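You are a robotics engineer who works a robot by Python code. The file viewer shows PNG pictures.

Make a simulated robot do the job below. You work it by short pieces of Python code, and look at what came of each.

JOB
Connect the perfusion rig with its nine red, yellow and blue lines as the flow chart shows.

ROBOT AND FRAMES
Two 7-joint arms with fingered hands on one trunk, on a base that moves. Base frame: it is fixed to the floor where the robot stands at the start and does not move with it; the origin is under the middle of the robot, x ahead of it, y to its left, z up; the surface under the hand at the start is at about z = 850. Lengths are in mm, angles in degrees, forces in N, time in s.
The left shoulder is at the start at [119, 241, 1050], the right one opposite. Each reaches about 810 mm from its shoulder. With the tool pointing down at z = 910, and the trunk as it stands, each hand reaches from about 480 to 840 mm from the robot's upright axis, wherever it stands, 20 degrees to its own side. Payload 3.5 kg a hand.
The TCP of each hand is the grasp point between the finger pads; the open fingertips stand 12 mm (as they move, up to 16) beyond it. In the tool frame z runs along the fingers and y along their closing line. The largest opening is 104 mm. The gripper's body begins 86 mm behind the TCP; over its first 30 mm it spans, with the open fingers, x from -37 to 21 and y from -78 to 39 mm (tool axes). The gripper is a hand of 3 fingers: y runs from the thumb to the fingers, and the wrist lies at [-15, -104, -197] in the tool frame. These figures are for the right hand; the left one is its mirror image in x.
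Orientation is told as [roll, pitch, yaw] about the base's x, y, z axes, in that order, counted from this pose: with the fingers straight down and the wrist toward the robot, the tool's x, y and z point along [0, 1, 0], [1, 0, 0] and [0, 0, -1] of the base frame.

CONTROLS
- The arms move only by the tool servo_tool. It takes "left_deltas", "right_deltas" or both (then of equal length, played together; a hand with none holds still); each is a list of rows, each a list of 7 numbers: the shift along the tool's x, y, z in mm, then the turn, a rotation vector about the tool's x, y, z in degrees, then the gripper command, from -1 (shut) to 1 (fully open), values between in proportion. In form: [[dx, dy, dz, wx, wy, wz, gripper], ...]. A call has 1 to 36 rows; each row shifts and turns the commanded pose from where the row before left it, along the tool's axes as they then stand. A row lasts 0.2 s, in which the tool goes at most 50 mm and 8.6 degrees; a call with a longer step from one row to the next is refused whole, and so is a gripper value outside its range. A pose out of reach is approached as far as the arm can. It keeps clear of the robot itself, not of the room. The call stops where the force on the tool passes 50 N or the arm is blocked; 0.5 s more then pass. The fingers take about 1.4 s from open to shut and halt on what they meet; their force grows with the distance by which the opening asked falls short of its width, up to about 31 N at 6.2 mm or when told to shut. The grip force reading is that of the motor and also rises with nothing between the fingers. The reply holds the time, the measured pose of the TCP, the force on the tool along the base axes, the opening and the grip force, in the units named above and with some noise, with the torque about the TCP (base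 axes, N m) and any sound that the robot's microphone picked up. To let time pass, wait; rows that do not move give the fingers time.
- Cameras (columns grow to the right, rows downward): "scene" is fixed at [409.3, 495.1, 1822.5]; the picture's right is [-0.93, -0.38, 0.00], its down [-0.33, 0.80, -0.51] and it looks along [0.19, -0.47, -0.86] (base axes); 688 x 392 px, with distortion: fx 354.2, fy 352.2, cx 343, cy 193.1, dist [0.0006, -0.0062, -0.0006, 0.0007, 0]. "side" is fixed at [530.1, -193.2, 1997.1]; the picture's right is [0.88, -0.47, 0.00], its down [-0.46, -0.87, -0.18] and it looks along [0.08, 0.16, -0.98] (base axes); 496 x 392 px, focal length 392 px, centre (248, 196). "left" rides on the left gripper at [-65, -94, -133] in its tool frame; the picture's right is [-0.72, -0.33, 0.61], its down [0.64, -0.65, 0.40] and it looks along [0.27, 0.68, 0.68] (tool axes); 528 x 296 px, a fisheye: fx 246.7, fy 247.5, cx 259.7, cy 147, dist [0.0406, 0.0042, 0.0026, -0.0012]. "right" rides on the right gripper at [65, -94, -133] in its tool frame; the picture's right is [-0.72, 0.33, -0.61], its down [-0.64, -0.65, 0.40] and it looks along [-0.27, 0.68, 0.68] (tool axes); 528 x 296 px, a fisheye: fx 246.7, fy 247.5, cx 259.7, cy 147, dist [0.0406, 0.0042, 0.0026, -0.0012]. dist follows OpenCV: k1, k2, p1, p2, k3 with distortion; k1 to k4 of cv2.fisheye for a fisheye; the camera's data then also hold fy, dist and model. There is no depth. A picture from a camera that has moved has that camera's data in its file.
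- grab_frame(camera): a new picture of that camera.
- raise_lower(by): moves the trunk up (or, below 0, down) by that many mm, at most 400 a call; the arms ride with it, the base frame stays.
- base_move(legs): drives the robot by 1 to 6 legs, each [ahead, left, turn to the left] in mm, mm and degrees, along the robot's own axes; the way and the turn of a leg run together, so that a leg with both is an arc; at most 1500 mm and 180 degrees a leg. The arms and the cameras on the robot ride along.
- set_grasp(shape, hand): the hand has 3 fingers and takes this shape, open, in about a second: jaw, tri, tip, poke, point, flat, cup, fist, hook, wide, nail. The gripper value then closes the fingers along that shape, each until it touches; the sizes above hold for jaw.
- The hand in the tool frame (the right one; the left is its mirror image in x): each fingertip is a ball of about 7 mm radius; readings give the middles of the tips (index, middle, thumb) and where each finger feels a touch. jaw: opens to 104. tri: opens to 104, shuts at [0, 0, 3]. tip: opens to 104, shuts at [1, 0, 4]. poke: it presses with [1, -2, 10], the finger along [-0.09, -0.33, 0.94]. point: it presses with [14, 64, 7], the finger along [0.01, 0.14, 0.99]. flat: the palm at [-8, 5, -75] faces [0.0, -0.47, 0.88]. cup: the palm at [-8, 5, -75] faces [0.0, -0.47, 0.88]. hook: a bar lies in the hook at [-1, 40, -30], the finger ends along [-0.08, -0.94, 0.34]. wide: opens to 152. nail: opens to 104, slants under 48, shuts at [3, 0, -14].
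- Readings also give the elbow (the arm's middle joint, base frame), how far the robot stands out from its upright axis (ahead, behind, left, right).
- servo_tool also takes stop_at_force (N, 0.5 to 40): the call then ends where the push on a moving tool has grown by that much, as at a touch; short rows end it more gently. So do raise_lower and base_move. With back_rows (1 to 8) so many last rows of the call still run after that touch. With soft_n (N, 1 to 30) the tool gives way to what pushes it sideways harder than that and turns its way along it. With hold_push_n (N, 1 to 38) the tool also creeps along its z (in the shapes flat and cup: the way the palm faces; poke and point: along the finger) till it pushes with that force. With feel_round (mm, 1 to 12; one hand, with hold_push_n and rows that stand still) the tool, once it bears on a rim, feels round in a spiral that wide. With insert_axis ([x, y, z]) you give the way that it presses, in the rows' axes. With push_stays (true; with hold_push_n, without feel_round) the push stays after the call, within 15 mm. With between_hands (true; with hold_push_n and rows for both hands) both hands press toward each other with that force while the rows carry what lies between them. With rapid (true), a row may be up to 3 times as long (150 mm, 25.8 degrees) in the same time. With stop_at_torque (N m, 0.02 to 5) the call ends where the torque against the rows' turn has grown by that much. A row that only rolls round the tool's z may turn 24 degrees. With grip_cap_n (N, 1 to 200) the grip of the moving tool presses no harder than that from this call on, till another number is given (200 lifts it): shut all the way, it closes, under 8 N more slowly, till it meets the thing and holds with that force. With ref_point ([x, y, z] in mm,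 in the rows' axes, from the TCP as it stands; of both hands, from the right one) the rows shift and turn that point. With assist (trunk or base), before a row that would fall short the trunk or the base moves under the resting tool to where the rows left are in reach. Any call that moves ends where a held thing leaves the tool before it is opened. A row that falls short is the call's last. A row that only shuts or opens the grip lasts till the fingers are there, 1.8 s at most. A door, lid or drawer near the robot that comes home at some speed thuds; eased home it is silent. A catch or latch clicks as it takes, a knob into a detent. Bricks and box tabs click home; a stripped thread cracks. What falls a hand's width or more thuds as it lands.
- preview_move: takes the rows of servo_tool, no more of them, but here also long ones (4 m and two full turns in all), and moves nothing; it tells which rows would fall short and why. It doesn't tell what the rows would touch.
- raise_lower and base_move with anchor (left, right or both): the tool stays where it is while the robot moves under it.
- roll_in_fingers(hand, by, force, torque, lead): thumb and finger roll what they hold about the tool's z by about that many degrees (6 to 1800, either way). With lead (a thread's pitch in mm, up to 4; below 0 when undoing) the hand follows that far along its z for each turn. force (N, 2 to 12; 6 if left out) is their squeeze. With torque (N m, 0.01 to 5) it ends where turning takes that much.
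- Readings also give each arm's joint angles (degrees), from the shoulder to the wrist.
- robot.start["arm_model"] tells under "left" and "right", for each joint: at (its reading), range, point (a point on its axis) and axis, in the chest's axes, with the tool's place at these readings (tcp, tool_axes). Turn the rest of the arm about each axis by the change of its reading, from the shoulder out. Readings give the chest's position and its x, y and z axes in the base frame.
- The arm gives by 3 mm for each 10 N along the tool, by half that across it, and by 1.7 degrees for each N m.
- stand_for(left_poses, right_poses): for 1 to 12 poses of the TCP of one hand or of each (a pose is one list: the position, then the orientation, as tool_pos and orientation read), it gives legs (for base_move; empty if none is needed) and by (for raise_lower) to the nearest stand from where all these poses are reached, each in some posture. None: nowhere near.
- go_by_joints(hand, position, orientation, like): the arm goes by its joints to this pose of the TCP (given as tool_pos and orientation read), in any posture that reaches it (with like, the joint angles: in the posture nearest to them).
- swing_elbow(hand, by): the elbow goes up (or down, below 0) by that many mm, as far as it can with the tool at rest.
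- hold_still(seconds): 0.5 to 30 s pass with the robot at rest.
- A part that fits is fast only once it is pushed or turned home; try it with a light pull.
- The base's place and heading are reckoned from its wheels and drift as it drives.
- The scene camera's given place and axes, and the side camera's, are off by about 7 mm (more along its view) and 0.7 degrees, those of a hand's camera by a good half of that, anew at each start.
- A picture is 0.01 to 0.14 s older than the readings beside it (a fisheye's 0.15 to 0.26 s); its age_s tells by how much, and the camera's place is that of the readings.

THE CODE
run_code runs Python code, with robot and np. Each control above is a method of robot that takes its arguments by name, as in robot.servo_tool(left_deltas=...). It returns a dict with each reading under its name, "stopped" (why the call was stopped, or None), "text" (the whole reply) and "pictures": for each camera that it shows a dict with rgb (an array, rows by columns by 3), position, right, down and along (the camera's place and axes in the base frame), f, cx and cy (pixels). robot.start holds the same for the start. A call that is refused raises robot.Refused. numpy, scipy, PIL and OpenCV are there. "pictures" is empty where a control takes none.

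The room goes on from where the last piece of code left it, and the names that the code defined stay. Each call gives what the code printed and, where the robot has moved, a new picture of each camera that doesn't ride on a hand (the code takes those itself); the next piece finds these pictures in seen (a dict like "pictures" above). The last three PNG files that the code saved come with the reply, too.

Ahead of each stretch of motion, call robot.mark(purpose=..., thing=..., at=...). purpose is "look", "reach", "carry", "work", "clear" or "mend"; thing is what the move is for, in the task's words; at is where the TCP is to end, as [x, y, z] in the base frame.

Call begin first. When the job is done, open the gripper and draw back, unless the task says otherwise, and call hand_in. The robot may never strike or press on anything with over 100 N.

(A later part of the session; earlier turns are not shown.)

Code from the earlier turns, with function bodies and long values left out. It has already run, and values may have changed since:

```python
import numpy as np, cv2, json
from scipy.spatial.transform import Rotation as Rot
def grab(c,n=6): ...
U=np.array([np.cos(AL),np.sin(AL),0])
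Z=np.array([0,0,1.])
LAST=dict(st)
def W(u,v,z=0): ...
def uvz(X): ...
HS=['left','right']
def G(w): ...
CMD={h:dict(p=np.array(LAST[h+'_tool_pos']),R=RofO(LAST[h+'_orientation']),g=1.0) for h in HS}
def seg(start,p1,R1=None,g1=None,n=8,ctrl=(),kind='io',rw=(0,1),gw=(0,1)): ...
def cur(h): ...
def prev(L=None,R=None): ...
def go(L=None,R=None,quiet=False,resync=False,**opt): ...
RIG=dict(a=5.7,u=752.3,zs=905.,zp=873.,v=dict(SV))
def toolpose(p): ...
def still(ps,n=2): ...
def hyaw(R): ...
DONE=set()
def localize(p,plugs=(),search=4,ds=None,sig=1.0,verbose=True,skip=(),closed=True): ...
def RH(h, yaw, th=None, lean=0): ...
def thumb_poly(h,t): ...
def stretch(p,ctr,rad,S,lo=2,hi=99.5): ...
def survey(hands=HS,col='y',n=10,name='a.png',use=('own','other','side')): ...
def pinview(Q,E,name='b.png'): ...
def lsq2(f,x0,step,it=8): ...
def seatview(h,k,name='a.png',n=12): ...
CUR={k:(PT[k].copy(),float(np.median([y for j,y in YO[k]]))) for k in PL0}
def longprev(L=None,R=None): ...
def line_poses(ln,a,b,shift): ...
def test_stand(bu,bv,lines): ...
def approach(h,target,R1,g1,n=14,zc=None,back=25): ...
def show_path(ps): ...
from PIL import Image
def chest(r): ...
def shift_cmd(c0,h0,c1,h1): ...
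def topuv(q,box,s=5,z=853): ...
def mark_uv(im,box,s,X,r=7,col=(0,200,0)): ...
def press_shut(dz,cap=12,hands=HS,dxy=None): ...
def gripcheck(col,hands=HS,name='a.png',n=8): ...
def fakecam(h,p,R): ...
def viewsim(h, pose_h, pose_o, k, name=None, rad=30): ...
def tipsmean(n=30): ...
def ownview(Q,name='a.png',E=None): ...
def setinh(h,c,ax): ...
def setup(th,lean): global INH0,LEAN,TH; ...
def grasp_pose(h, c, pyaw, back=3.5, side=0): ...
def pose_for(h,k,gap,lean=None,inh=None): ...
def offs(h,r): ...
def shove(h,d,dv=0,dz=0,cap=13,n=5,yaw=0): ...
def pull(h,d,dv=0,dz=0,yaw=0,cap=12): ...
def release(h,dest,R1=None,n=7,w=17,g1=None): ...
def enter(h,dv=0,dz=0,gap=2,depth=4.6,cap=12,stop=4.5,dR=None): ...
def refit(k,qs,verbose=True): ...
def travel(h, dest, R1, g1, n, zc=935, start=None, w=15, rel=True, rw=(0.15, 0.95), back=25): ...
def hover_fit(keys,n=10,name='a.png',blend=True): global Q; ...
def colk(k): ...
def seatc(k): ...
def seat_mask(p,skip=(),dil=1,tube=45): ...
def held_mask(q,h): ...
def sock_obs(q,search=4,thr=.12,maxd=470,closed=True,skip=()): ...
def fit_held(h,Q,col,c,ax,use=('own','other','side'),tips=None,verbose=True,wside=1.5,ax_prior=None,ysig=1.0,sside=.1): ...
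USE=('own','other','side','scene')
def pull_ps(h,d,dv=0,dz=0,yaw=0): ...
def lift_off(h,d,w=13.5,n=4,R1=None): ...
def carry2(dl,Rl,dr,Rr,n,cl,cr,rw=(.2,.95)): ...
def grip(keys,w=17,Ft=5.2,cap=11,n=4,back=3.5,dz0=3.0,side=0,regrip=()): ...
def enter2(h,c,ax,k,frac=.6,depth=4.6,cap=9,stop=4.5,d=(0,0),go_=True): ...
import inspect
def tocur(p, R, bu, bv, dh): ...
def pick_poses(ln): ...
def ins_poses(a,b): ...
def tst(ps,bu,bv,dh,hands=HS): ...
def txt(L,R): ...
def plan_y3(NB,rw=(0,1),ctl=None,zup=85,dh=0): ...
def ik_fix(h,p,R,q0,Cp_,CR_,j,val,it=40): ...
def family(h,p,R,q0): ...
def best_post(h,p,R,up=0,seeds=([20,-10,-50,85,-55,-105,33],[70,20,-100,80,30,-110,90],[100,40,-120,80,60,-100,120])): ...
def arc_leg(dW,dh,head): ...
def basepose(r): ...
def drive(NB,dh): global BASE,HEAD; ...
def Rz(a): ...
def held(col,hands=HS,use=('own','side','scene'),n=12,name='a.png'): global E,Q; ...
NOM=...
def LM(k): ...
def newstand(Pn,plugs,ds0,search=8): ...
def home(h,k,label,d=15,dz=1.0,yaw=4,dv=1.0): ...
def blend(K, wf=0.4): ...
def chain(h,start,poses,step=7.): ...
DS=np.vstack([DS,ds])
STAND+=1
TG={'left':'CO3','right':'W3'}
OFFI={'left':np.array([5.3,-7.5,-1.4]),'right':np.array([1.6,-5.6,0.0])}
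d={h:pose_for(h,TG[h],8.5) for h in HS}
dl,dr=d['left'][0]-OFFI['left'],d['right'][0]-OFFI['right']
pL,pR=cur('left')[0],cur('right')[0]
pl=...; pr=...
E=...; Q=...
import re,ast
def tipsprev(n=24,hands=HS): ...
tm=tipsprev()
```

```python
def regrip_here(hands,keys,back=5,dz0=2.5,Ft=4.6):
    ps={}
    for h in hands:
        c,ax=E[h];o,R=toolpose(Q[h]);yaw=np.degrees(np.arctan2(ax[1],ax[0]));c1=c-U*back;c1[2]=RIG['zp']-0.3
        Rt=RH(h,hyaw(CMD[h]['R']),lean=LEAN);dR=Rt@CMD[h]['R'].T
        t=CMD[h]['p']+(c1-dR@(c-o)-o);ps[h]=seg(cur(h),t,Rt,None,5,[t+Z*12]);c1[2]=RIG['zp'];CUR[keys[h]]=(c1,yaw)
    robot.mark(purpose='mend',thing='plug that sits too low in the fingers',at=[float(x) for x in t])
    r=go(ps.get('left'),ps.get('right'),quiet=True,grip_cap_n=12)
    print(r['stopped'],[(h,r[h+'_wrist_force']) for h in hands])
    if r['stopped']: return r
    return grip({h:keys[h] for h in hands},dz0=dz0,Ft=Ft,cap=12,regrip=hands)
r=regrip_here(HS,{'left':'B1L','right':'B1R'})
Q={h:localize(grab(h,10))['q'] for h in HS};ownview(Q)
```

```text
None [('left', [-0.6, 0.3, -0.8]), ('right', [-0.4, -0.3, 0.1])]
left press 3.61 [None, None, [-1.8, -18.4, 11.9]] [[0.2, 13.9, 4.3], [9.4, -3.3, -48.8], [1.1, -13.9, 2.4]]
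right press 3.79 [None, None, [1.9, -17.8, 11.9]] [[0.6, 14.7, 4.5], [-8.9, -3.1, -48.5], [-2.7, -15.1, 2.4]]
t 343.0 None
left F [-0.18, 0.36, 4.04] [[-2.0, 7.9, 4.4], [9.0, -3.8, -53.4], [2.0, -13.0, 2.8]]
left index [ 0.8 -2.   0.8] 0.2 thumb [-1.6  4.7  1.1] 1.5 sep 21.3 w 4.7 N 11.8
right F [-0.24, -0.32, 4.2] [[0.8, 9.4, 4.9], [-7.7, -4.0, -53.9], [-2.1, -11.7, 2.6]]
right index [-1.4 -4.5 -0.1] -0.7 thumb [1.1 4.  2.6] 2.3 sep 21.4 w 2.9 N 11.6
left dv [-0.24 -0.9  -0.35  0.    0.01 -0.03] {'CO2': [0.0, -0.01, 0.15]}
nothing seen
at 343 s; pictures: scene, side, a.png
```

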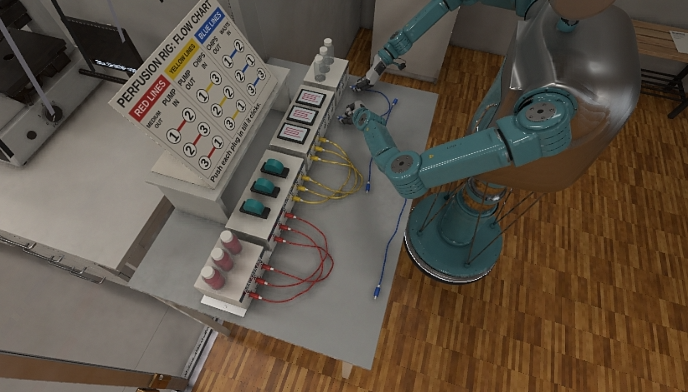

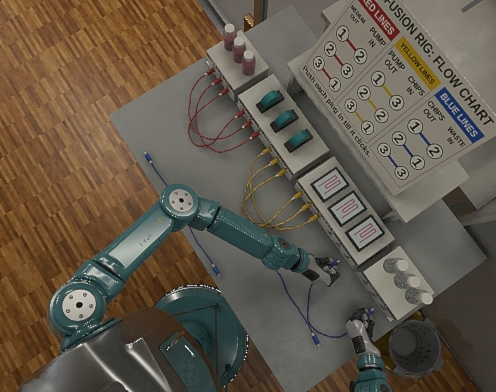

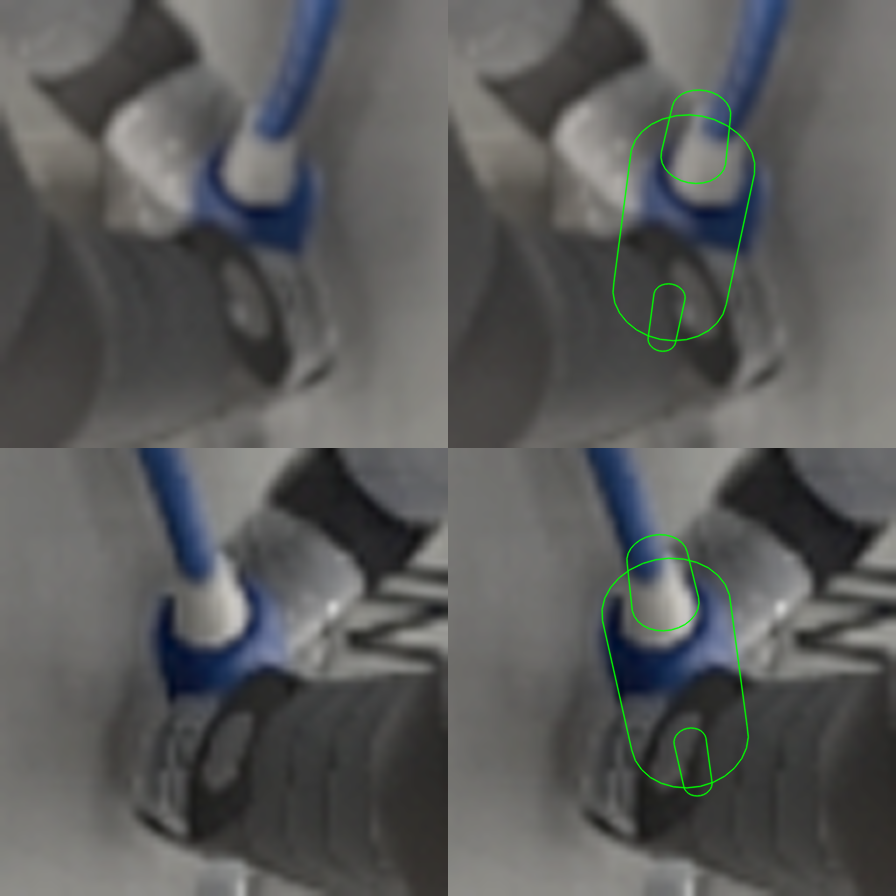

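```python
INH={'left':(np.array([1.6,-1.4,7.5]),NOM['left'][1]),'right':(np.array([-2.0,-.6,7.8]),NOM['right'][1])}
OFFI={'left':np.array([3.4,-7.2,-1.0]),'right':np.array([0.9,-7.7,0.4])}
ps={}
for h in HS:
    p1,R1=pose_for(h,TG[h],6.5);t=p1-OFFI[h];ps[h]=still(seg(cur(h),t,R1,None,6,[cur(h)[0]+Z*25]),2)
robot.mark(purpose='carry',thing='blue line to CHIPS OUT 3 and WASTE IN 3',at=[float(x) for x in ps['left'][-1][0]])
r=go(ps['left'],ps['right'],quiet=True,grip_cap_n=12);print(r['stopped'])
for h in HS: offs(h,r)
tm=tipsprev(16)
for h in HS: LAST[h+'_fingertips']=tm[h].tolist()
Q,E,Ln=survey(HS,'b',n=14,use=USE);pinview(Q,E);ownview(Q,'c.png')
```

```text
None
left index [ 0.3 -3.8 -0.1] 0.0 thumb [-0.7  6.2  0.8] 0.6 sep 21.8 w 5.5 N 5.5
right index [-0.2 -4.7 -1. ] -0.5 thumb [0.9 6.2 0.9] 0.8 sep 22.6 w 4.7 N 5.8
left 15 [[-1.23, 9.42, 3.77], [8.47, -2.63, -58.16], [-0.23, -12.54, 2.97]] sd 0.3 last [[-1.0, 8.6, 4.4], [9.1, -3.5, -58.0], [-0.5, -13.1, 2.6]]
right 16 [[1.04, 10.94, 4.04], [-7.78, -2.43, -58.97], [-0.05, -12.19, 2.1]] sd 0.35 last [[0.6, 9.7, 5.2], [-8.5, -2.4, -58.0], [0.0, -12.8, 2.9]]
left dv [-0.4  -0.29  0.47 -0.07 -0.02 -0.02] {'CO2': [0.02, -0.01, 0.13], 'W2': [-0.03, 0.1, 0.25], 'W3': [-0.12, -0.11, 0.25]}
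right dv [ 0.55 -0.28 -0.   -0.   -0.   -0.03] {'CO3': [-0.01, 0.06, 0.28]}
left rigid prediction [-7.1 -0.9  1.1]
left in tool [ 0.2 -1.4  7.2] yaw 1.2 pitch 1.3 tips above axis 2.0 along -3.3 e 0.82 ['own', 'other', 'side', 'scene'] shifts [ 0.4   0.19  0.09  0.02 -0.02  0.14 -0.24  0.2 ]
   tip-socket CO3 [-8.3 -0.4  0.6] off [ 2.8 -8.1 -0.2]
right rigid prediction [-6.3 -0.2  0.1]
right in tool [ 0.3 -1.1  5.3] yaw -0.1 pitch 1.2 tips above axis 1.5 along -1.7 e 0.73 ['own', 'other', 'side', 'scene'] shifts [ 0.68 -0.33  0.11 -0.11  0.22 -0.09 -0.23  0.17]
   tip-socket W3 [-9.7 -0.8  0.6] off [ 1.1 -7.9  0.4]
at 345 s; pictures: scene, side, a.png, b.png, c.png
```

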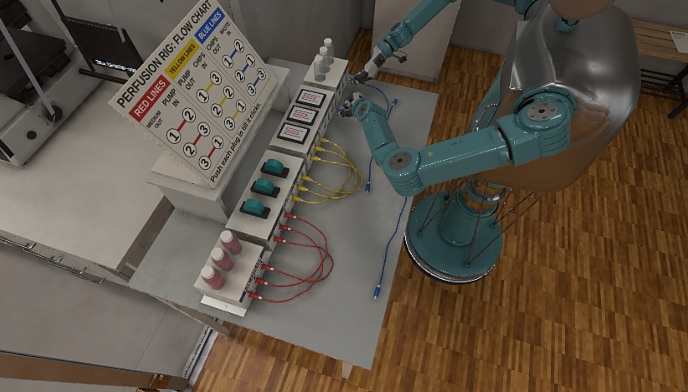

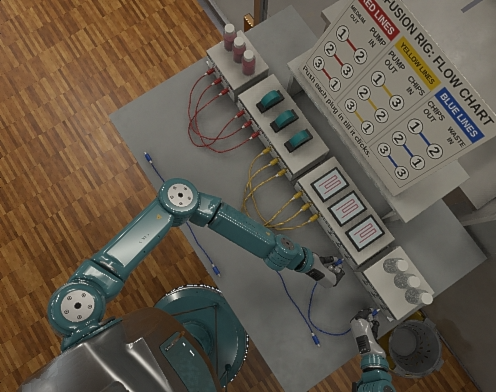

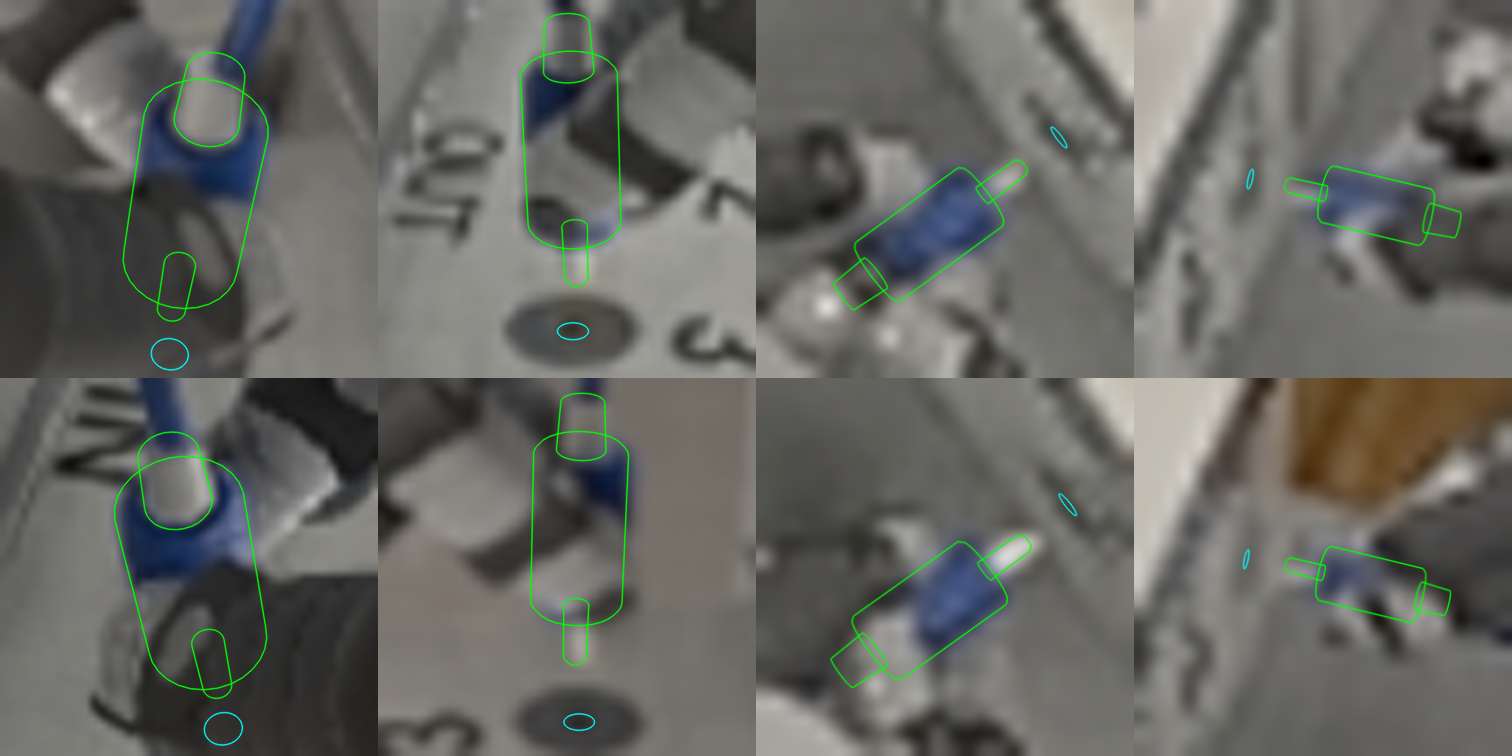

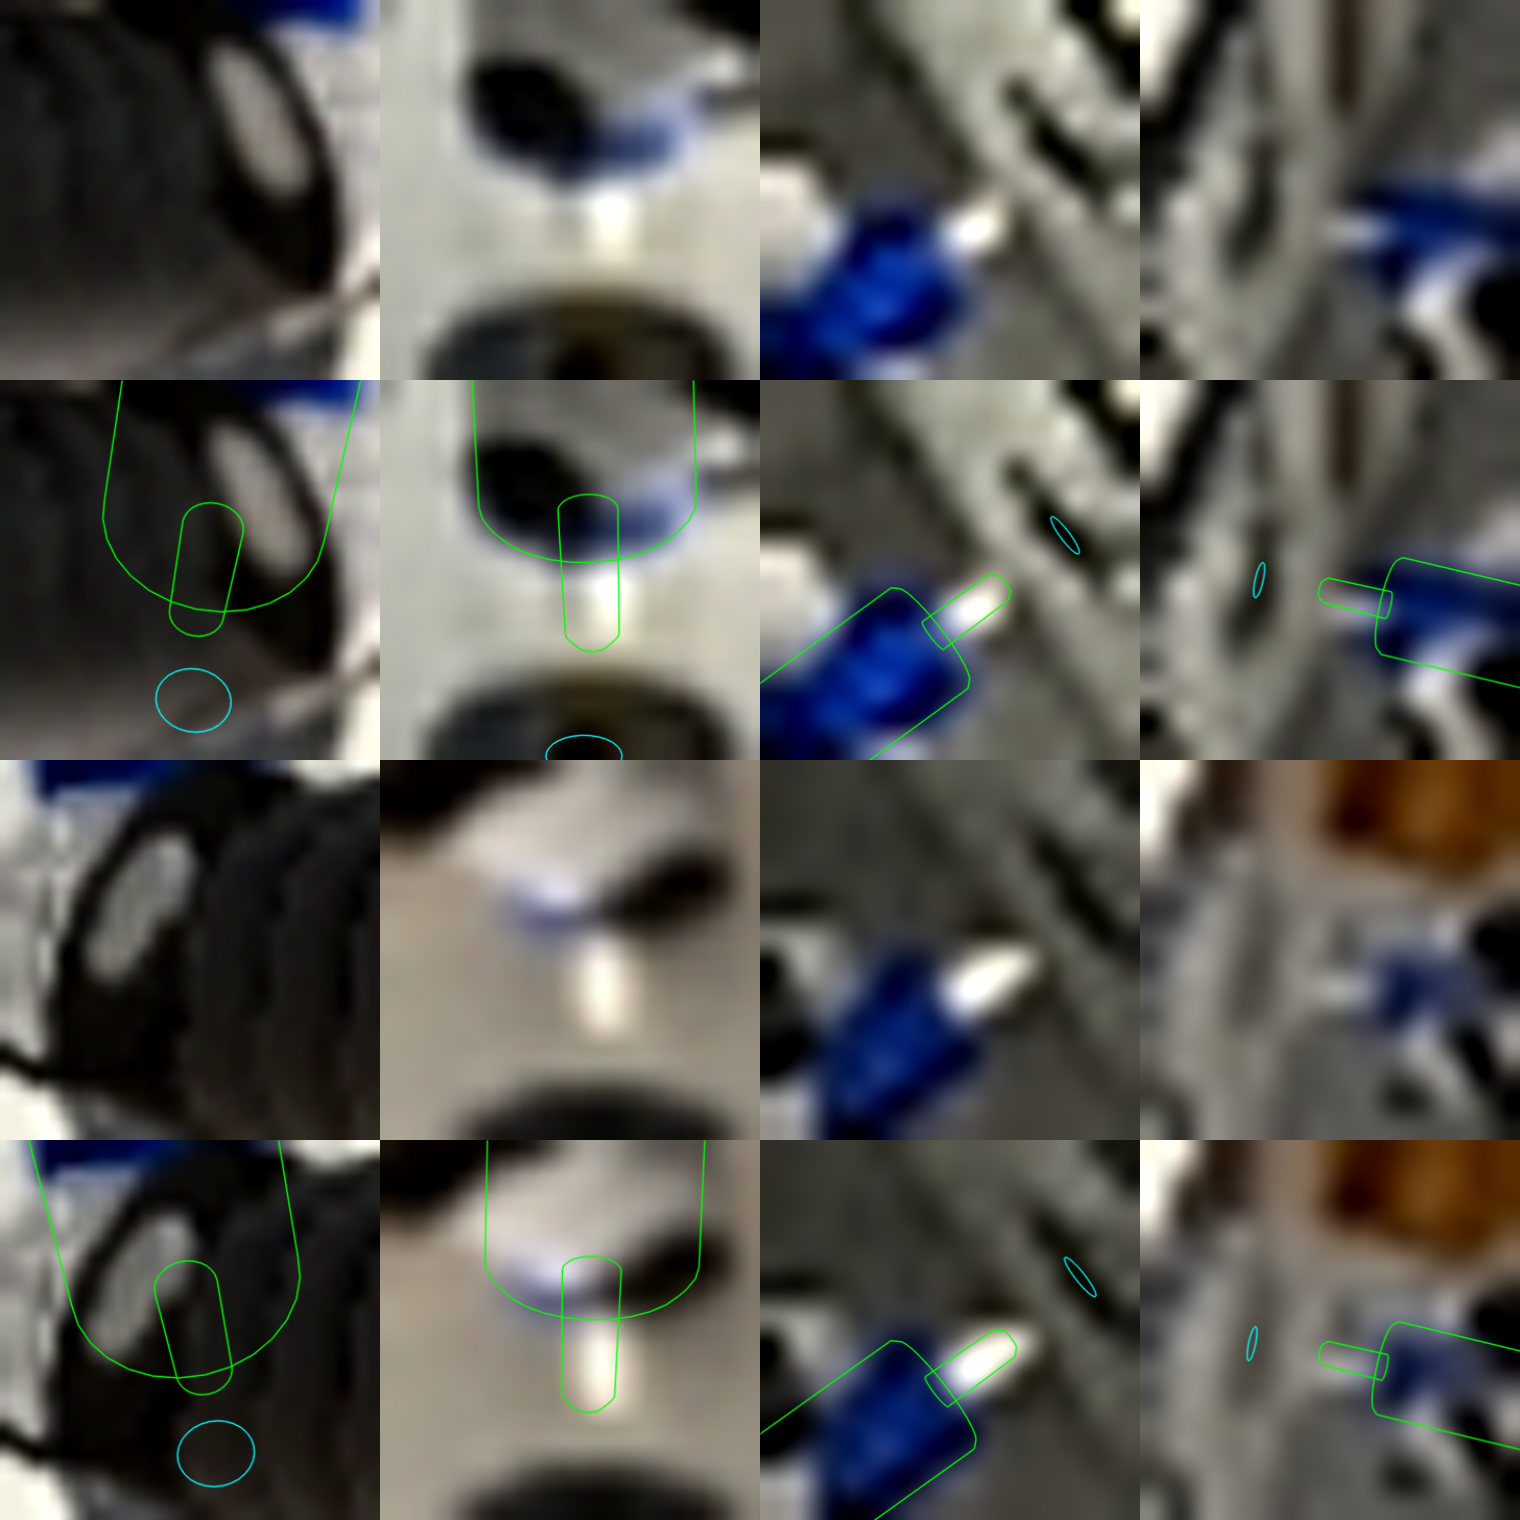

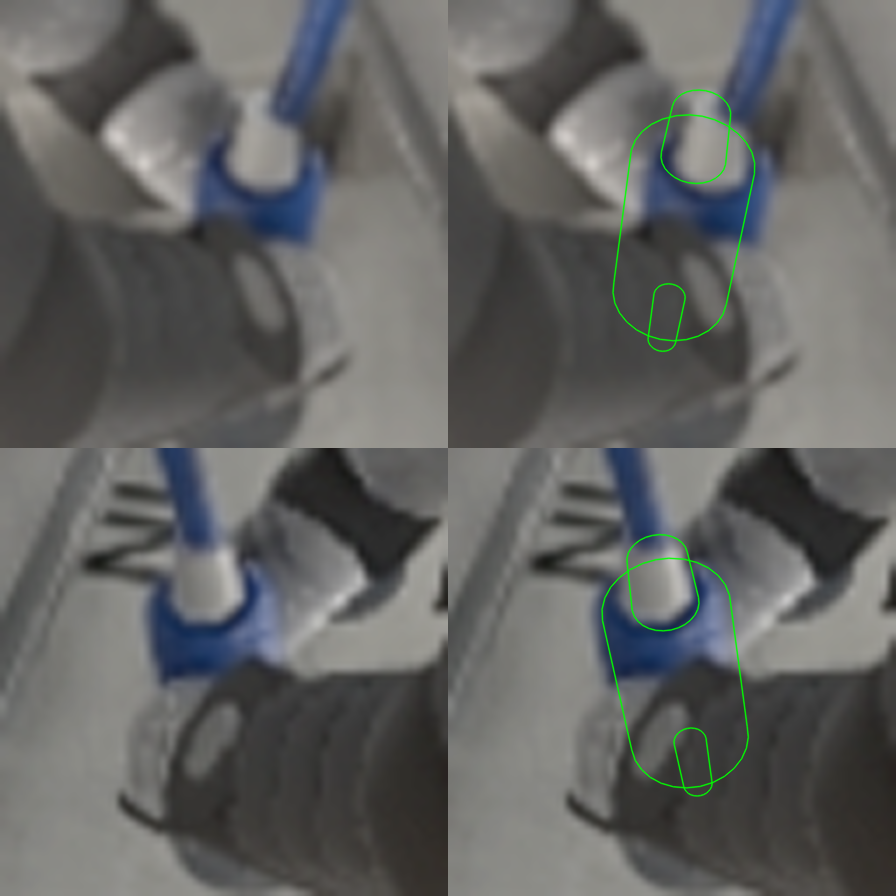

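```python
def enter_ps(h,dv,dz,gap,depth=4.6,n=None):
    p0,R0_,g=cur(h);d1=max(.7,gap-2.5);a=seg(cur(h),p0+W(d1,dv,dz),None,None,2,kind='lin')
    return still(a+seg(a[-1],p0+W(gap+depth,dv,dz),n=5,kind='lin'),2)
def enter_both(A):
    ps={h:enter_ps(h,*A[h]) for h in A};pr={h:np.array(LAST[h+'_tool_pos']) for h in A}
    r=go(ps.get('left'),ps.get('right'),quiet=True,stop_at_force=4.5,grip_cap_n=12);print('t',r['t'],r['stopped'],r.get('heard'))
    for h in A: print(h,'moved',uvz(np.array(r[h+'_tool_pos'])-pr[h]).round(1),'F',uvz(r.get(h+'_mean force',r[h+'_wrist_force'])).round(1));offs(h,r)
    return r
for h in HS: setinh(h,*E[h])
robot.mark(purpose='work',thing='blue line plugs into CHIPS OUT 3 and WASTE IN 3',at=[float(x) for x in CMD['left']['p']+U*12.8])
r=enter_both({'left':(0.4,-0.9,8.2),'right':(0.7,-0.1,9.0)})
Q,E,Ln=survey(HS,'b',n=10,use=USE);pinview(Q,E)
```

```text
t 347.1 None None
left moved [11.6  0.6 -0.6] F [-2.9  0.9 -0.2]
left index [ 0.3 -3.9 -0.9] -0.5 thumb [-1.3  6.1 -0.3] 0.2 sep 21.2 w 5.3 N 12.4
right moved [11.8  0.9 -0.4] F [-2.6 -0.3 -0.4]
right index [-1.2 -3.6 -0.7] -1.0 thumb [-0.7  5.7  0.7] -0.5 sep 21.1 w 2.2 N 11.6
left dv [ 0.82  0.19  0.15 -0.02 -0.01  0.05] {'CO2': [0.02, -0.01, 0.13], 'W1': [-0.25, 0.04, 0.25], 'W2': [0.03, 0.02, 0.12]}
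right dv [ 1.49 -0.81  0.58  0.01 -0.02 -0.06] {'W1': [0.02, 0.09, 0.25]}
left rigid prediction [ 3.6 -0.  -0.4]
left in tool [ 0.1 -1.5  5.1] yaw 0.1 pitch 3.6 tips above axis 1.0 along -1.1 e 1.02 ['own', 'other', 'side', 'scene'] shifts [ 0.26  0.43  0.01  0.01 -0.01  0.12  0.05  0.06]
   tip-socket CO3 [ 2.  -0.2  1.9] off [ 1.9 -8.2 -0.2]
right rigid prediction [2.7 0.5 1.1]
right in tool [ 1.  -1.8  4.7] yaw -1.2 pitch 0.7 tips above axis 0.5 along -0.3 e 1.0 ['own', 'other', 'side', 'scene'] shifts [ 0.77  0.03  0.07 -0.07  0.08 -0.   -0.28  0.11]
   tip-socket W3 [ 1.8 -0.6  0.8] off [-0.1 -7.5  1. ]
at 347 s; pictures: scene, side, a.png, b.png
```

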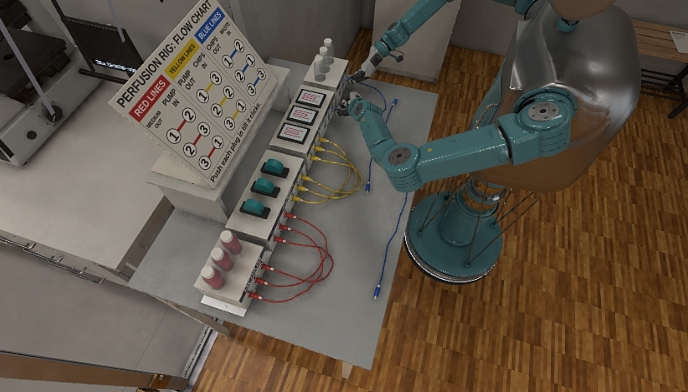

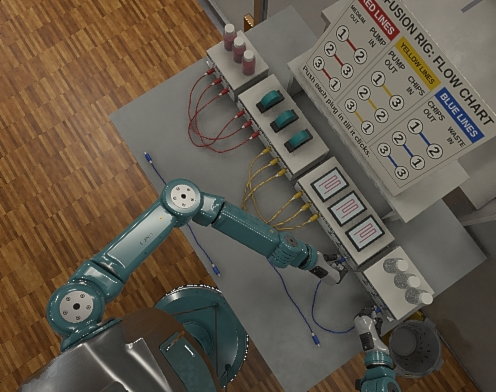

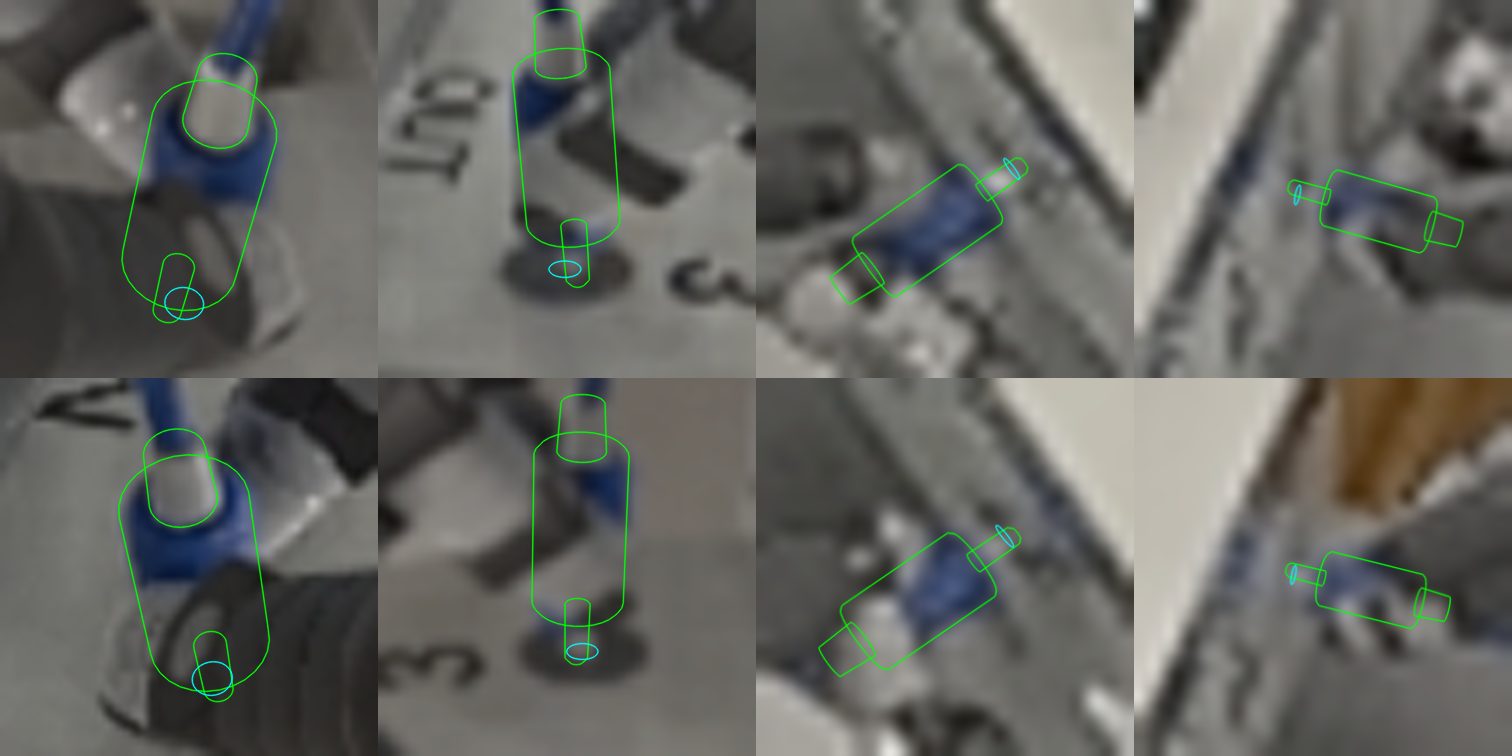

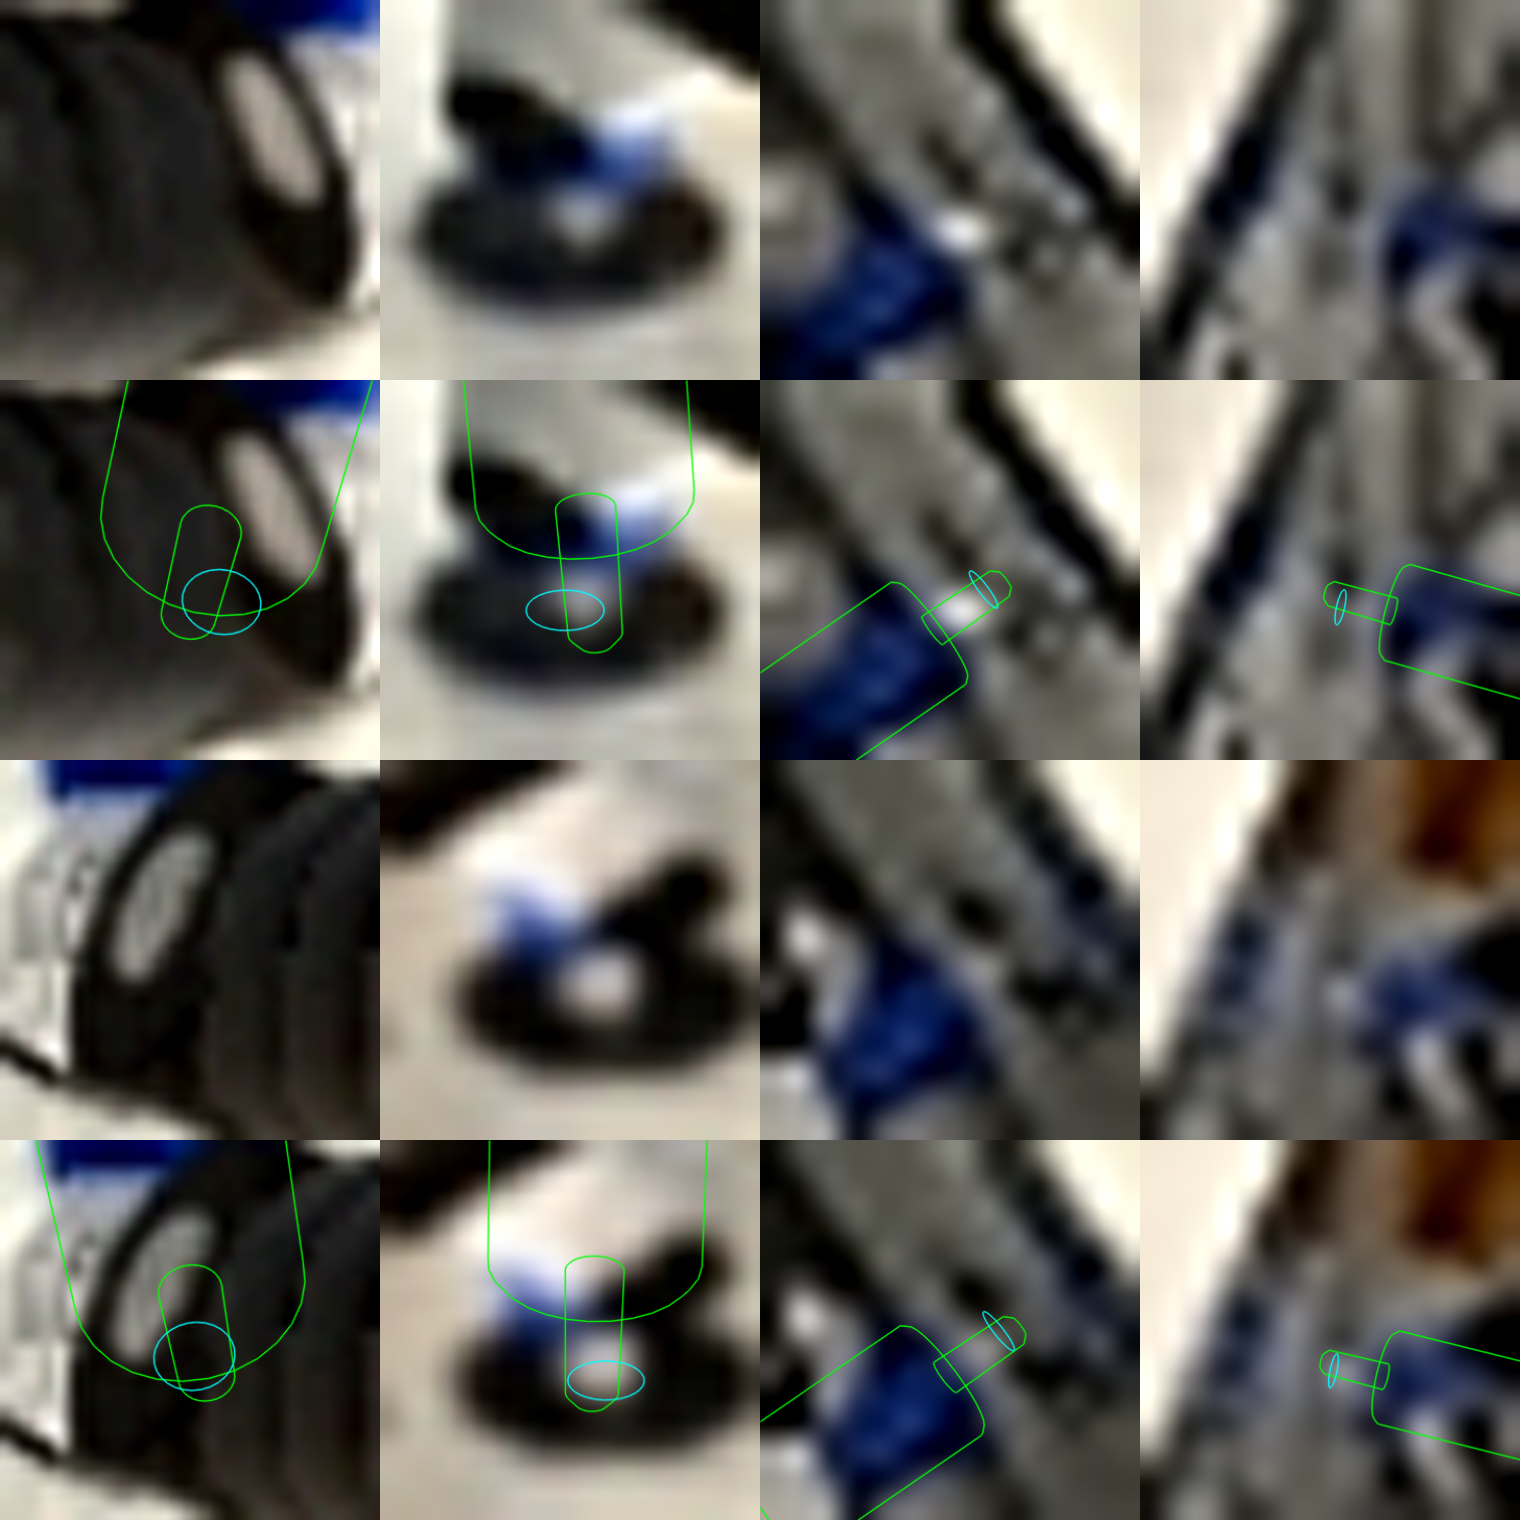

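```python
r=home('left','CO3','blue line plug in CHIPS OUT 3',d=15,dz=0.8)
if 'CO3' in DONE: r=home('right','W3','blue line plug in WASTE IN 3',d=15,dz=0.8)
Ps={c:grab(c,14) for c in ['side','scene']}
Image.fromarray(np.vstack([topuv(Ps[c],(400,770,-620,60),2.1,855) for c in ['side','scene']])).save('a.png')
```

```text
t 348.7 None HEARD snap
left moved [8.  0.3 0.6] F [-16.6   4.2   2.1] [[-1.2, 7.6, 4.5], [8.1, -3.3, -58.6], [-1.2, -12.3, 2.7]]
left index [ 0.7 -3.8 -0.4] -0.5 thumb [0.  4.3 0.2] -0.2 sep 20.0 w 5.2 N 13.8
t 350.3 None HEARD None
left moved [-3.3  1.8 -1.2] F [2.1 1.8 0.1]
left index [ 0.6 -2.9 -1.2] -1.1 thumb [0.2 3.5 0.6] 0.0 sep 20.5 w 4.3 N 12.8
DONE CO3
t 352.2 None HEARD snap
right moved [12.7 -1.7  2.6] F [-11.3  -1.7   3.8] [[11.1, 9.1, 4.8], [-8.5, -2.4, -58.0], [5.0, -10.8, 3.4]]
right index [ 0.7 -3.7 -1.8] -0.5 thumb [-1.   1.5  3. ] 1.3 sep 20.9 w 4.2 N 14.0
t 353.5 None HEARD None
right moved [-6.7  0.1 -3.8] F [ 5.3  0.8 -0.3]
right index [-1.3 -5.4  0.8] 0.1 thumb [ 0.3  7.2 -0.3] -0.6 sep 22.7 w 1.7 N 11.4
DONE W3
at 354 s; pictures: scene, side, a.png
```

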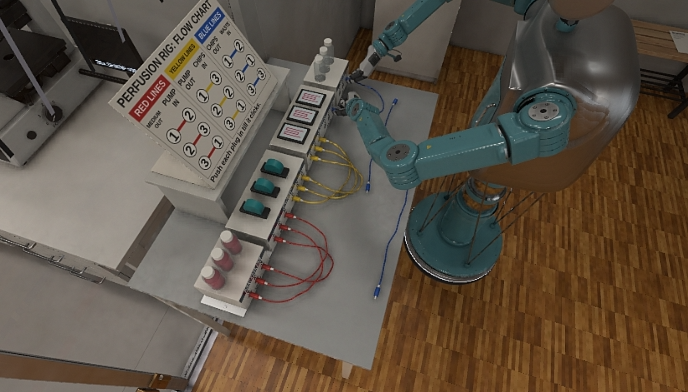

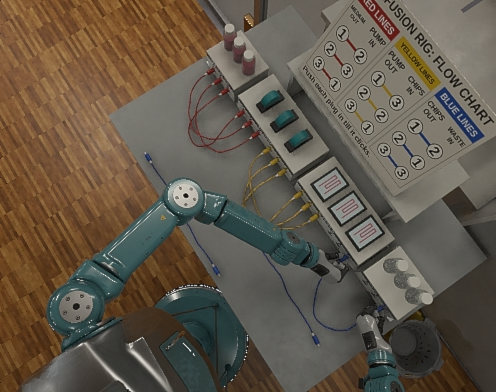

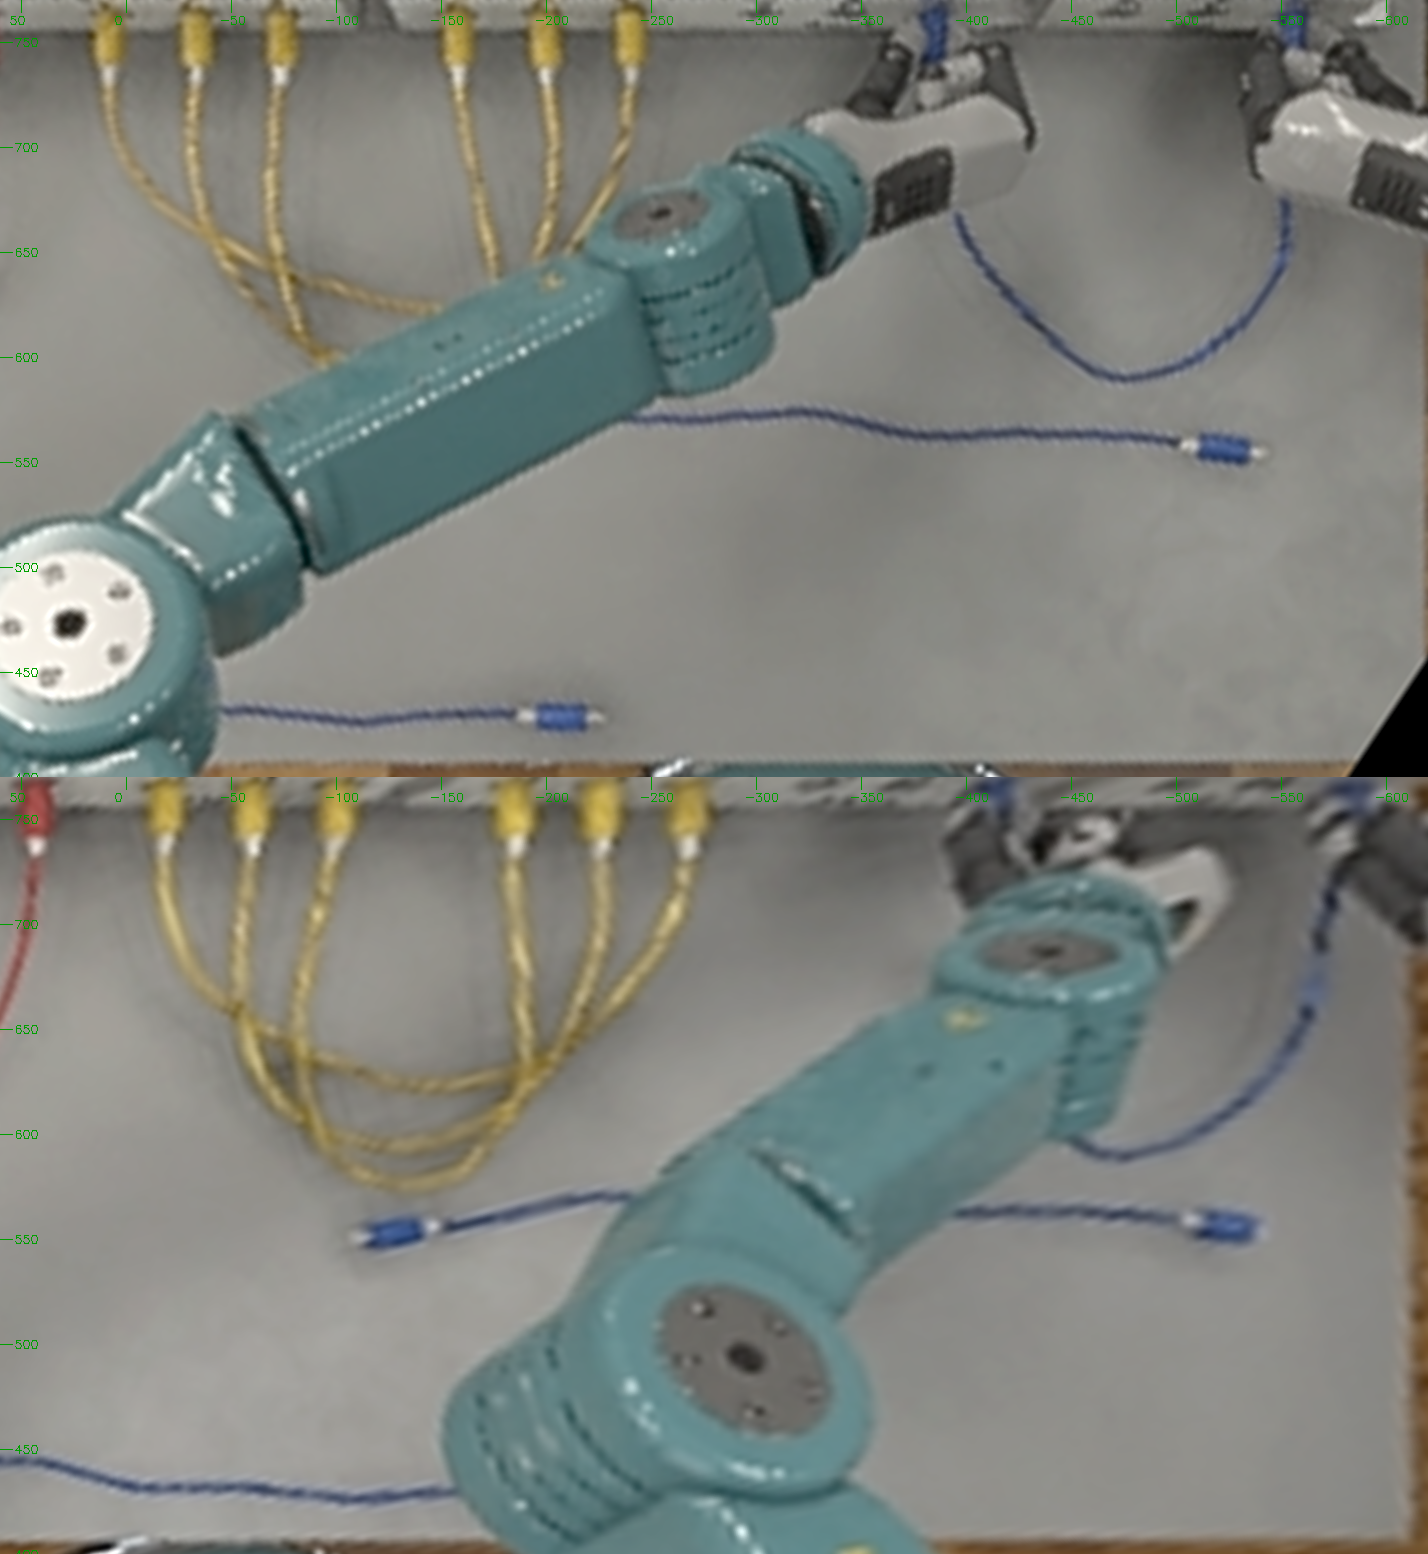

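```python
CUR['B2R']=(W(556,-522,RIG['zp']),-92)
f=refit('B2R',[(Ps['side'],None),(Ps['scene'],None)]);CUR['B2R']=(f[0][0]*.6+f[1][0]*.4,f[0][1]);refit('B2L',[(Ps['scene'],None)])
OFFP={'left':np.array([3.5,-6.5,-1.0]),'right':np.array([-1.0,-5.5,-.3])}
K={'left':'B2L','right':'B2R'};ps={}
for h,k in K.items():
    gp,gR=grasp_pose(h,*CUR[k]);ps[h]=still(travel(h,gp+Z*19-OFFP[h],gR,G(16 if h=='left' else 17),20,zc=935,w=14,rw=(.15,.97)),2);show_path(ps[h])
r=prev(ps['left'],ps['right'])
if 'every row' in r['text']:
    robot.mark(purpose='reach',thing='plugs of the middle blue line',at=[float(x) for x in ps['left'][-1][0]])
    r=go(ps['left'],ps['right']);print(r['left_joint angles'],r['right_joint angles']);hover_fit(K)
```

```text
B2R side [ 556.4 -521.6  856.6] -90.3 0.71
B2R scene [ 556.2 -520.9  856.6] -91.9 0.6
B2L scene [ 553.1 -126.   856.6] 102.3 0.86
[[734, -374, 895, -85], [733, -373, 900, -85], [731, -372, 906, -85], [728, -370, 912, -85], [723, -366, 918, -85], [717, -359, 923, -79], [708, -350, 928, -73], [697, -337, 931, -66], [684, -320, 933, -59], [669, -300, 934, -51], [652, -277, 934, -43], [635, -252, 932, -36], [617, -227, 929, -28], [601, -203, 925, -21], [587, -181, 920, -14], [574, -162, 914, -7], [565, -147, 907, -1], [558, -136, 900, 4], [554, -129, 893, 9], [552, -126, 887, 13], [551, -125, 881, 13], [551, -125, 881, 13], [551, -125, 881, 13]]
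[[737, -537, 895, 97], [736, -536, 900, 97], [734, -536, 906, 97], [731, -536, 912, 97], [726, -536, 917, 97], [720, -535, 923, 91], [711, -534, 927, 85], [701, -533, 931, 78], [688, -531, 933, 70], [673, -529, 934, 63], [657, -526, 934, 55], [640, -524, 932, 48], [623, -521, 929, 40], [607, -519, 925, 33], [593, -516, 920, 26], [581, -514, 914, 20], [572, -513, 907, 14], [565, -512, 900, 8], [561, -511, 893, 3], [559, -511, 886, 0], [559, -510, 880, 0], [559, -510, 880, 0], [559, -510, 880, 0]]
left_deltas 23 max step 30.7 7.7
right_deltas 23 max step 17.2 7.6
every row is in reach
left fingertips at the last pose, as now bent (base frame): [[569.0, -64.0, 876.0], [562.0, -106.0, 926.0], [548.0, -69.0, 877.0]]
right fingertips at the last pose, as now bent (base frame): [[617.0, -454.0, 876.0], [600.0, -416.0, 926.0], [595.0, -454.0, 877.0]]
t 359.9 stopped: None
  left [[561.3, -68.3, 877.8], [44.7, -4.7, 13.0], [-0.6, 0.2, 0.5], 15.6, 0.1]
  right [[607.4, -450.5, 880.4], [-44.9, -4.6, -0.2], [-0.4, 0.0, 0.7], 15.8, 0.1]
  extra {'left_mean force': [0.2, -0.03, -0.13], 'right_mean force': [0.25, 0.2, 0.16], "left joints allow a turn about the tool's z of": [240.0, -40.0], "right joints allow a turn about the tool's z of": [20.0, -170.0]}
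[27.2, 26.8, -58.7, 113.1, -27.4, -113.5, 37.4] [27.5, 3.1, -59.5, 96.8, -41.1, -114.4, 31.6]
left dv [ 1.43 -0.31  0.8   0.03 -0.04 -0.08] {'SPO3': [-0.17, -0.81, 0.32], 'SCI1': [0.03, 0.34, 0.3]}
right dv [-0.17  0.76  0.75 -0.04 -0.03  0.03] {'W1': [-0.03, 0.0, 0.16], 'W2': [-0.03, -0.14, 0.15], 'SW3': [0.39, 0.79, 0.31]}
left B2L moved [-0.9  0.6  0. ] yaw 103.9 was 103 e 0.94 off [ 5.2 -5.9 -1.4]
right B2R moved [-2.9  1.8  0. ] yaw -91.1 was -90.3 e 0.96 off [-2.  -4.2 -0.4]
at 360 s; pictures: scene, side, a.png
```

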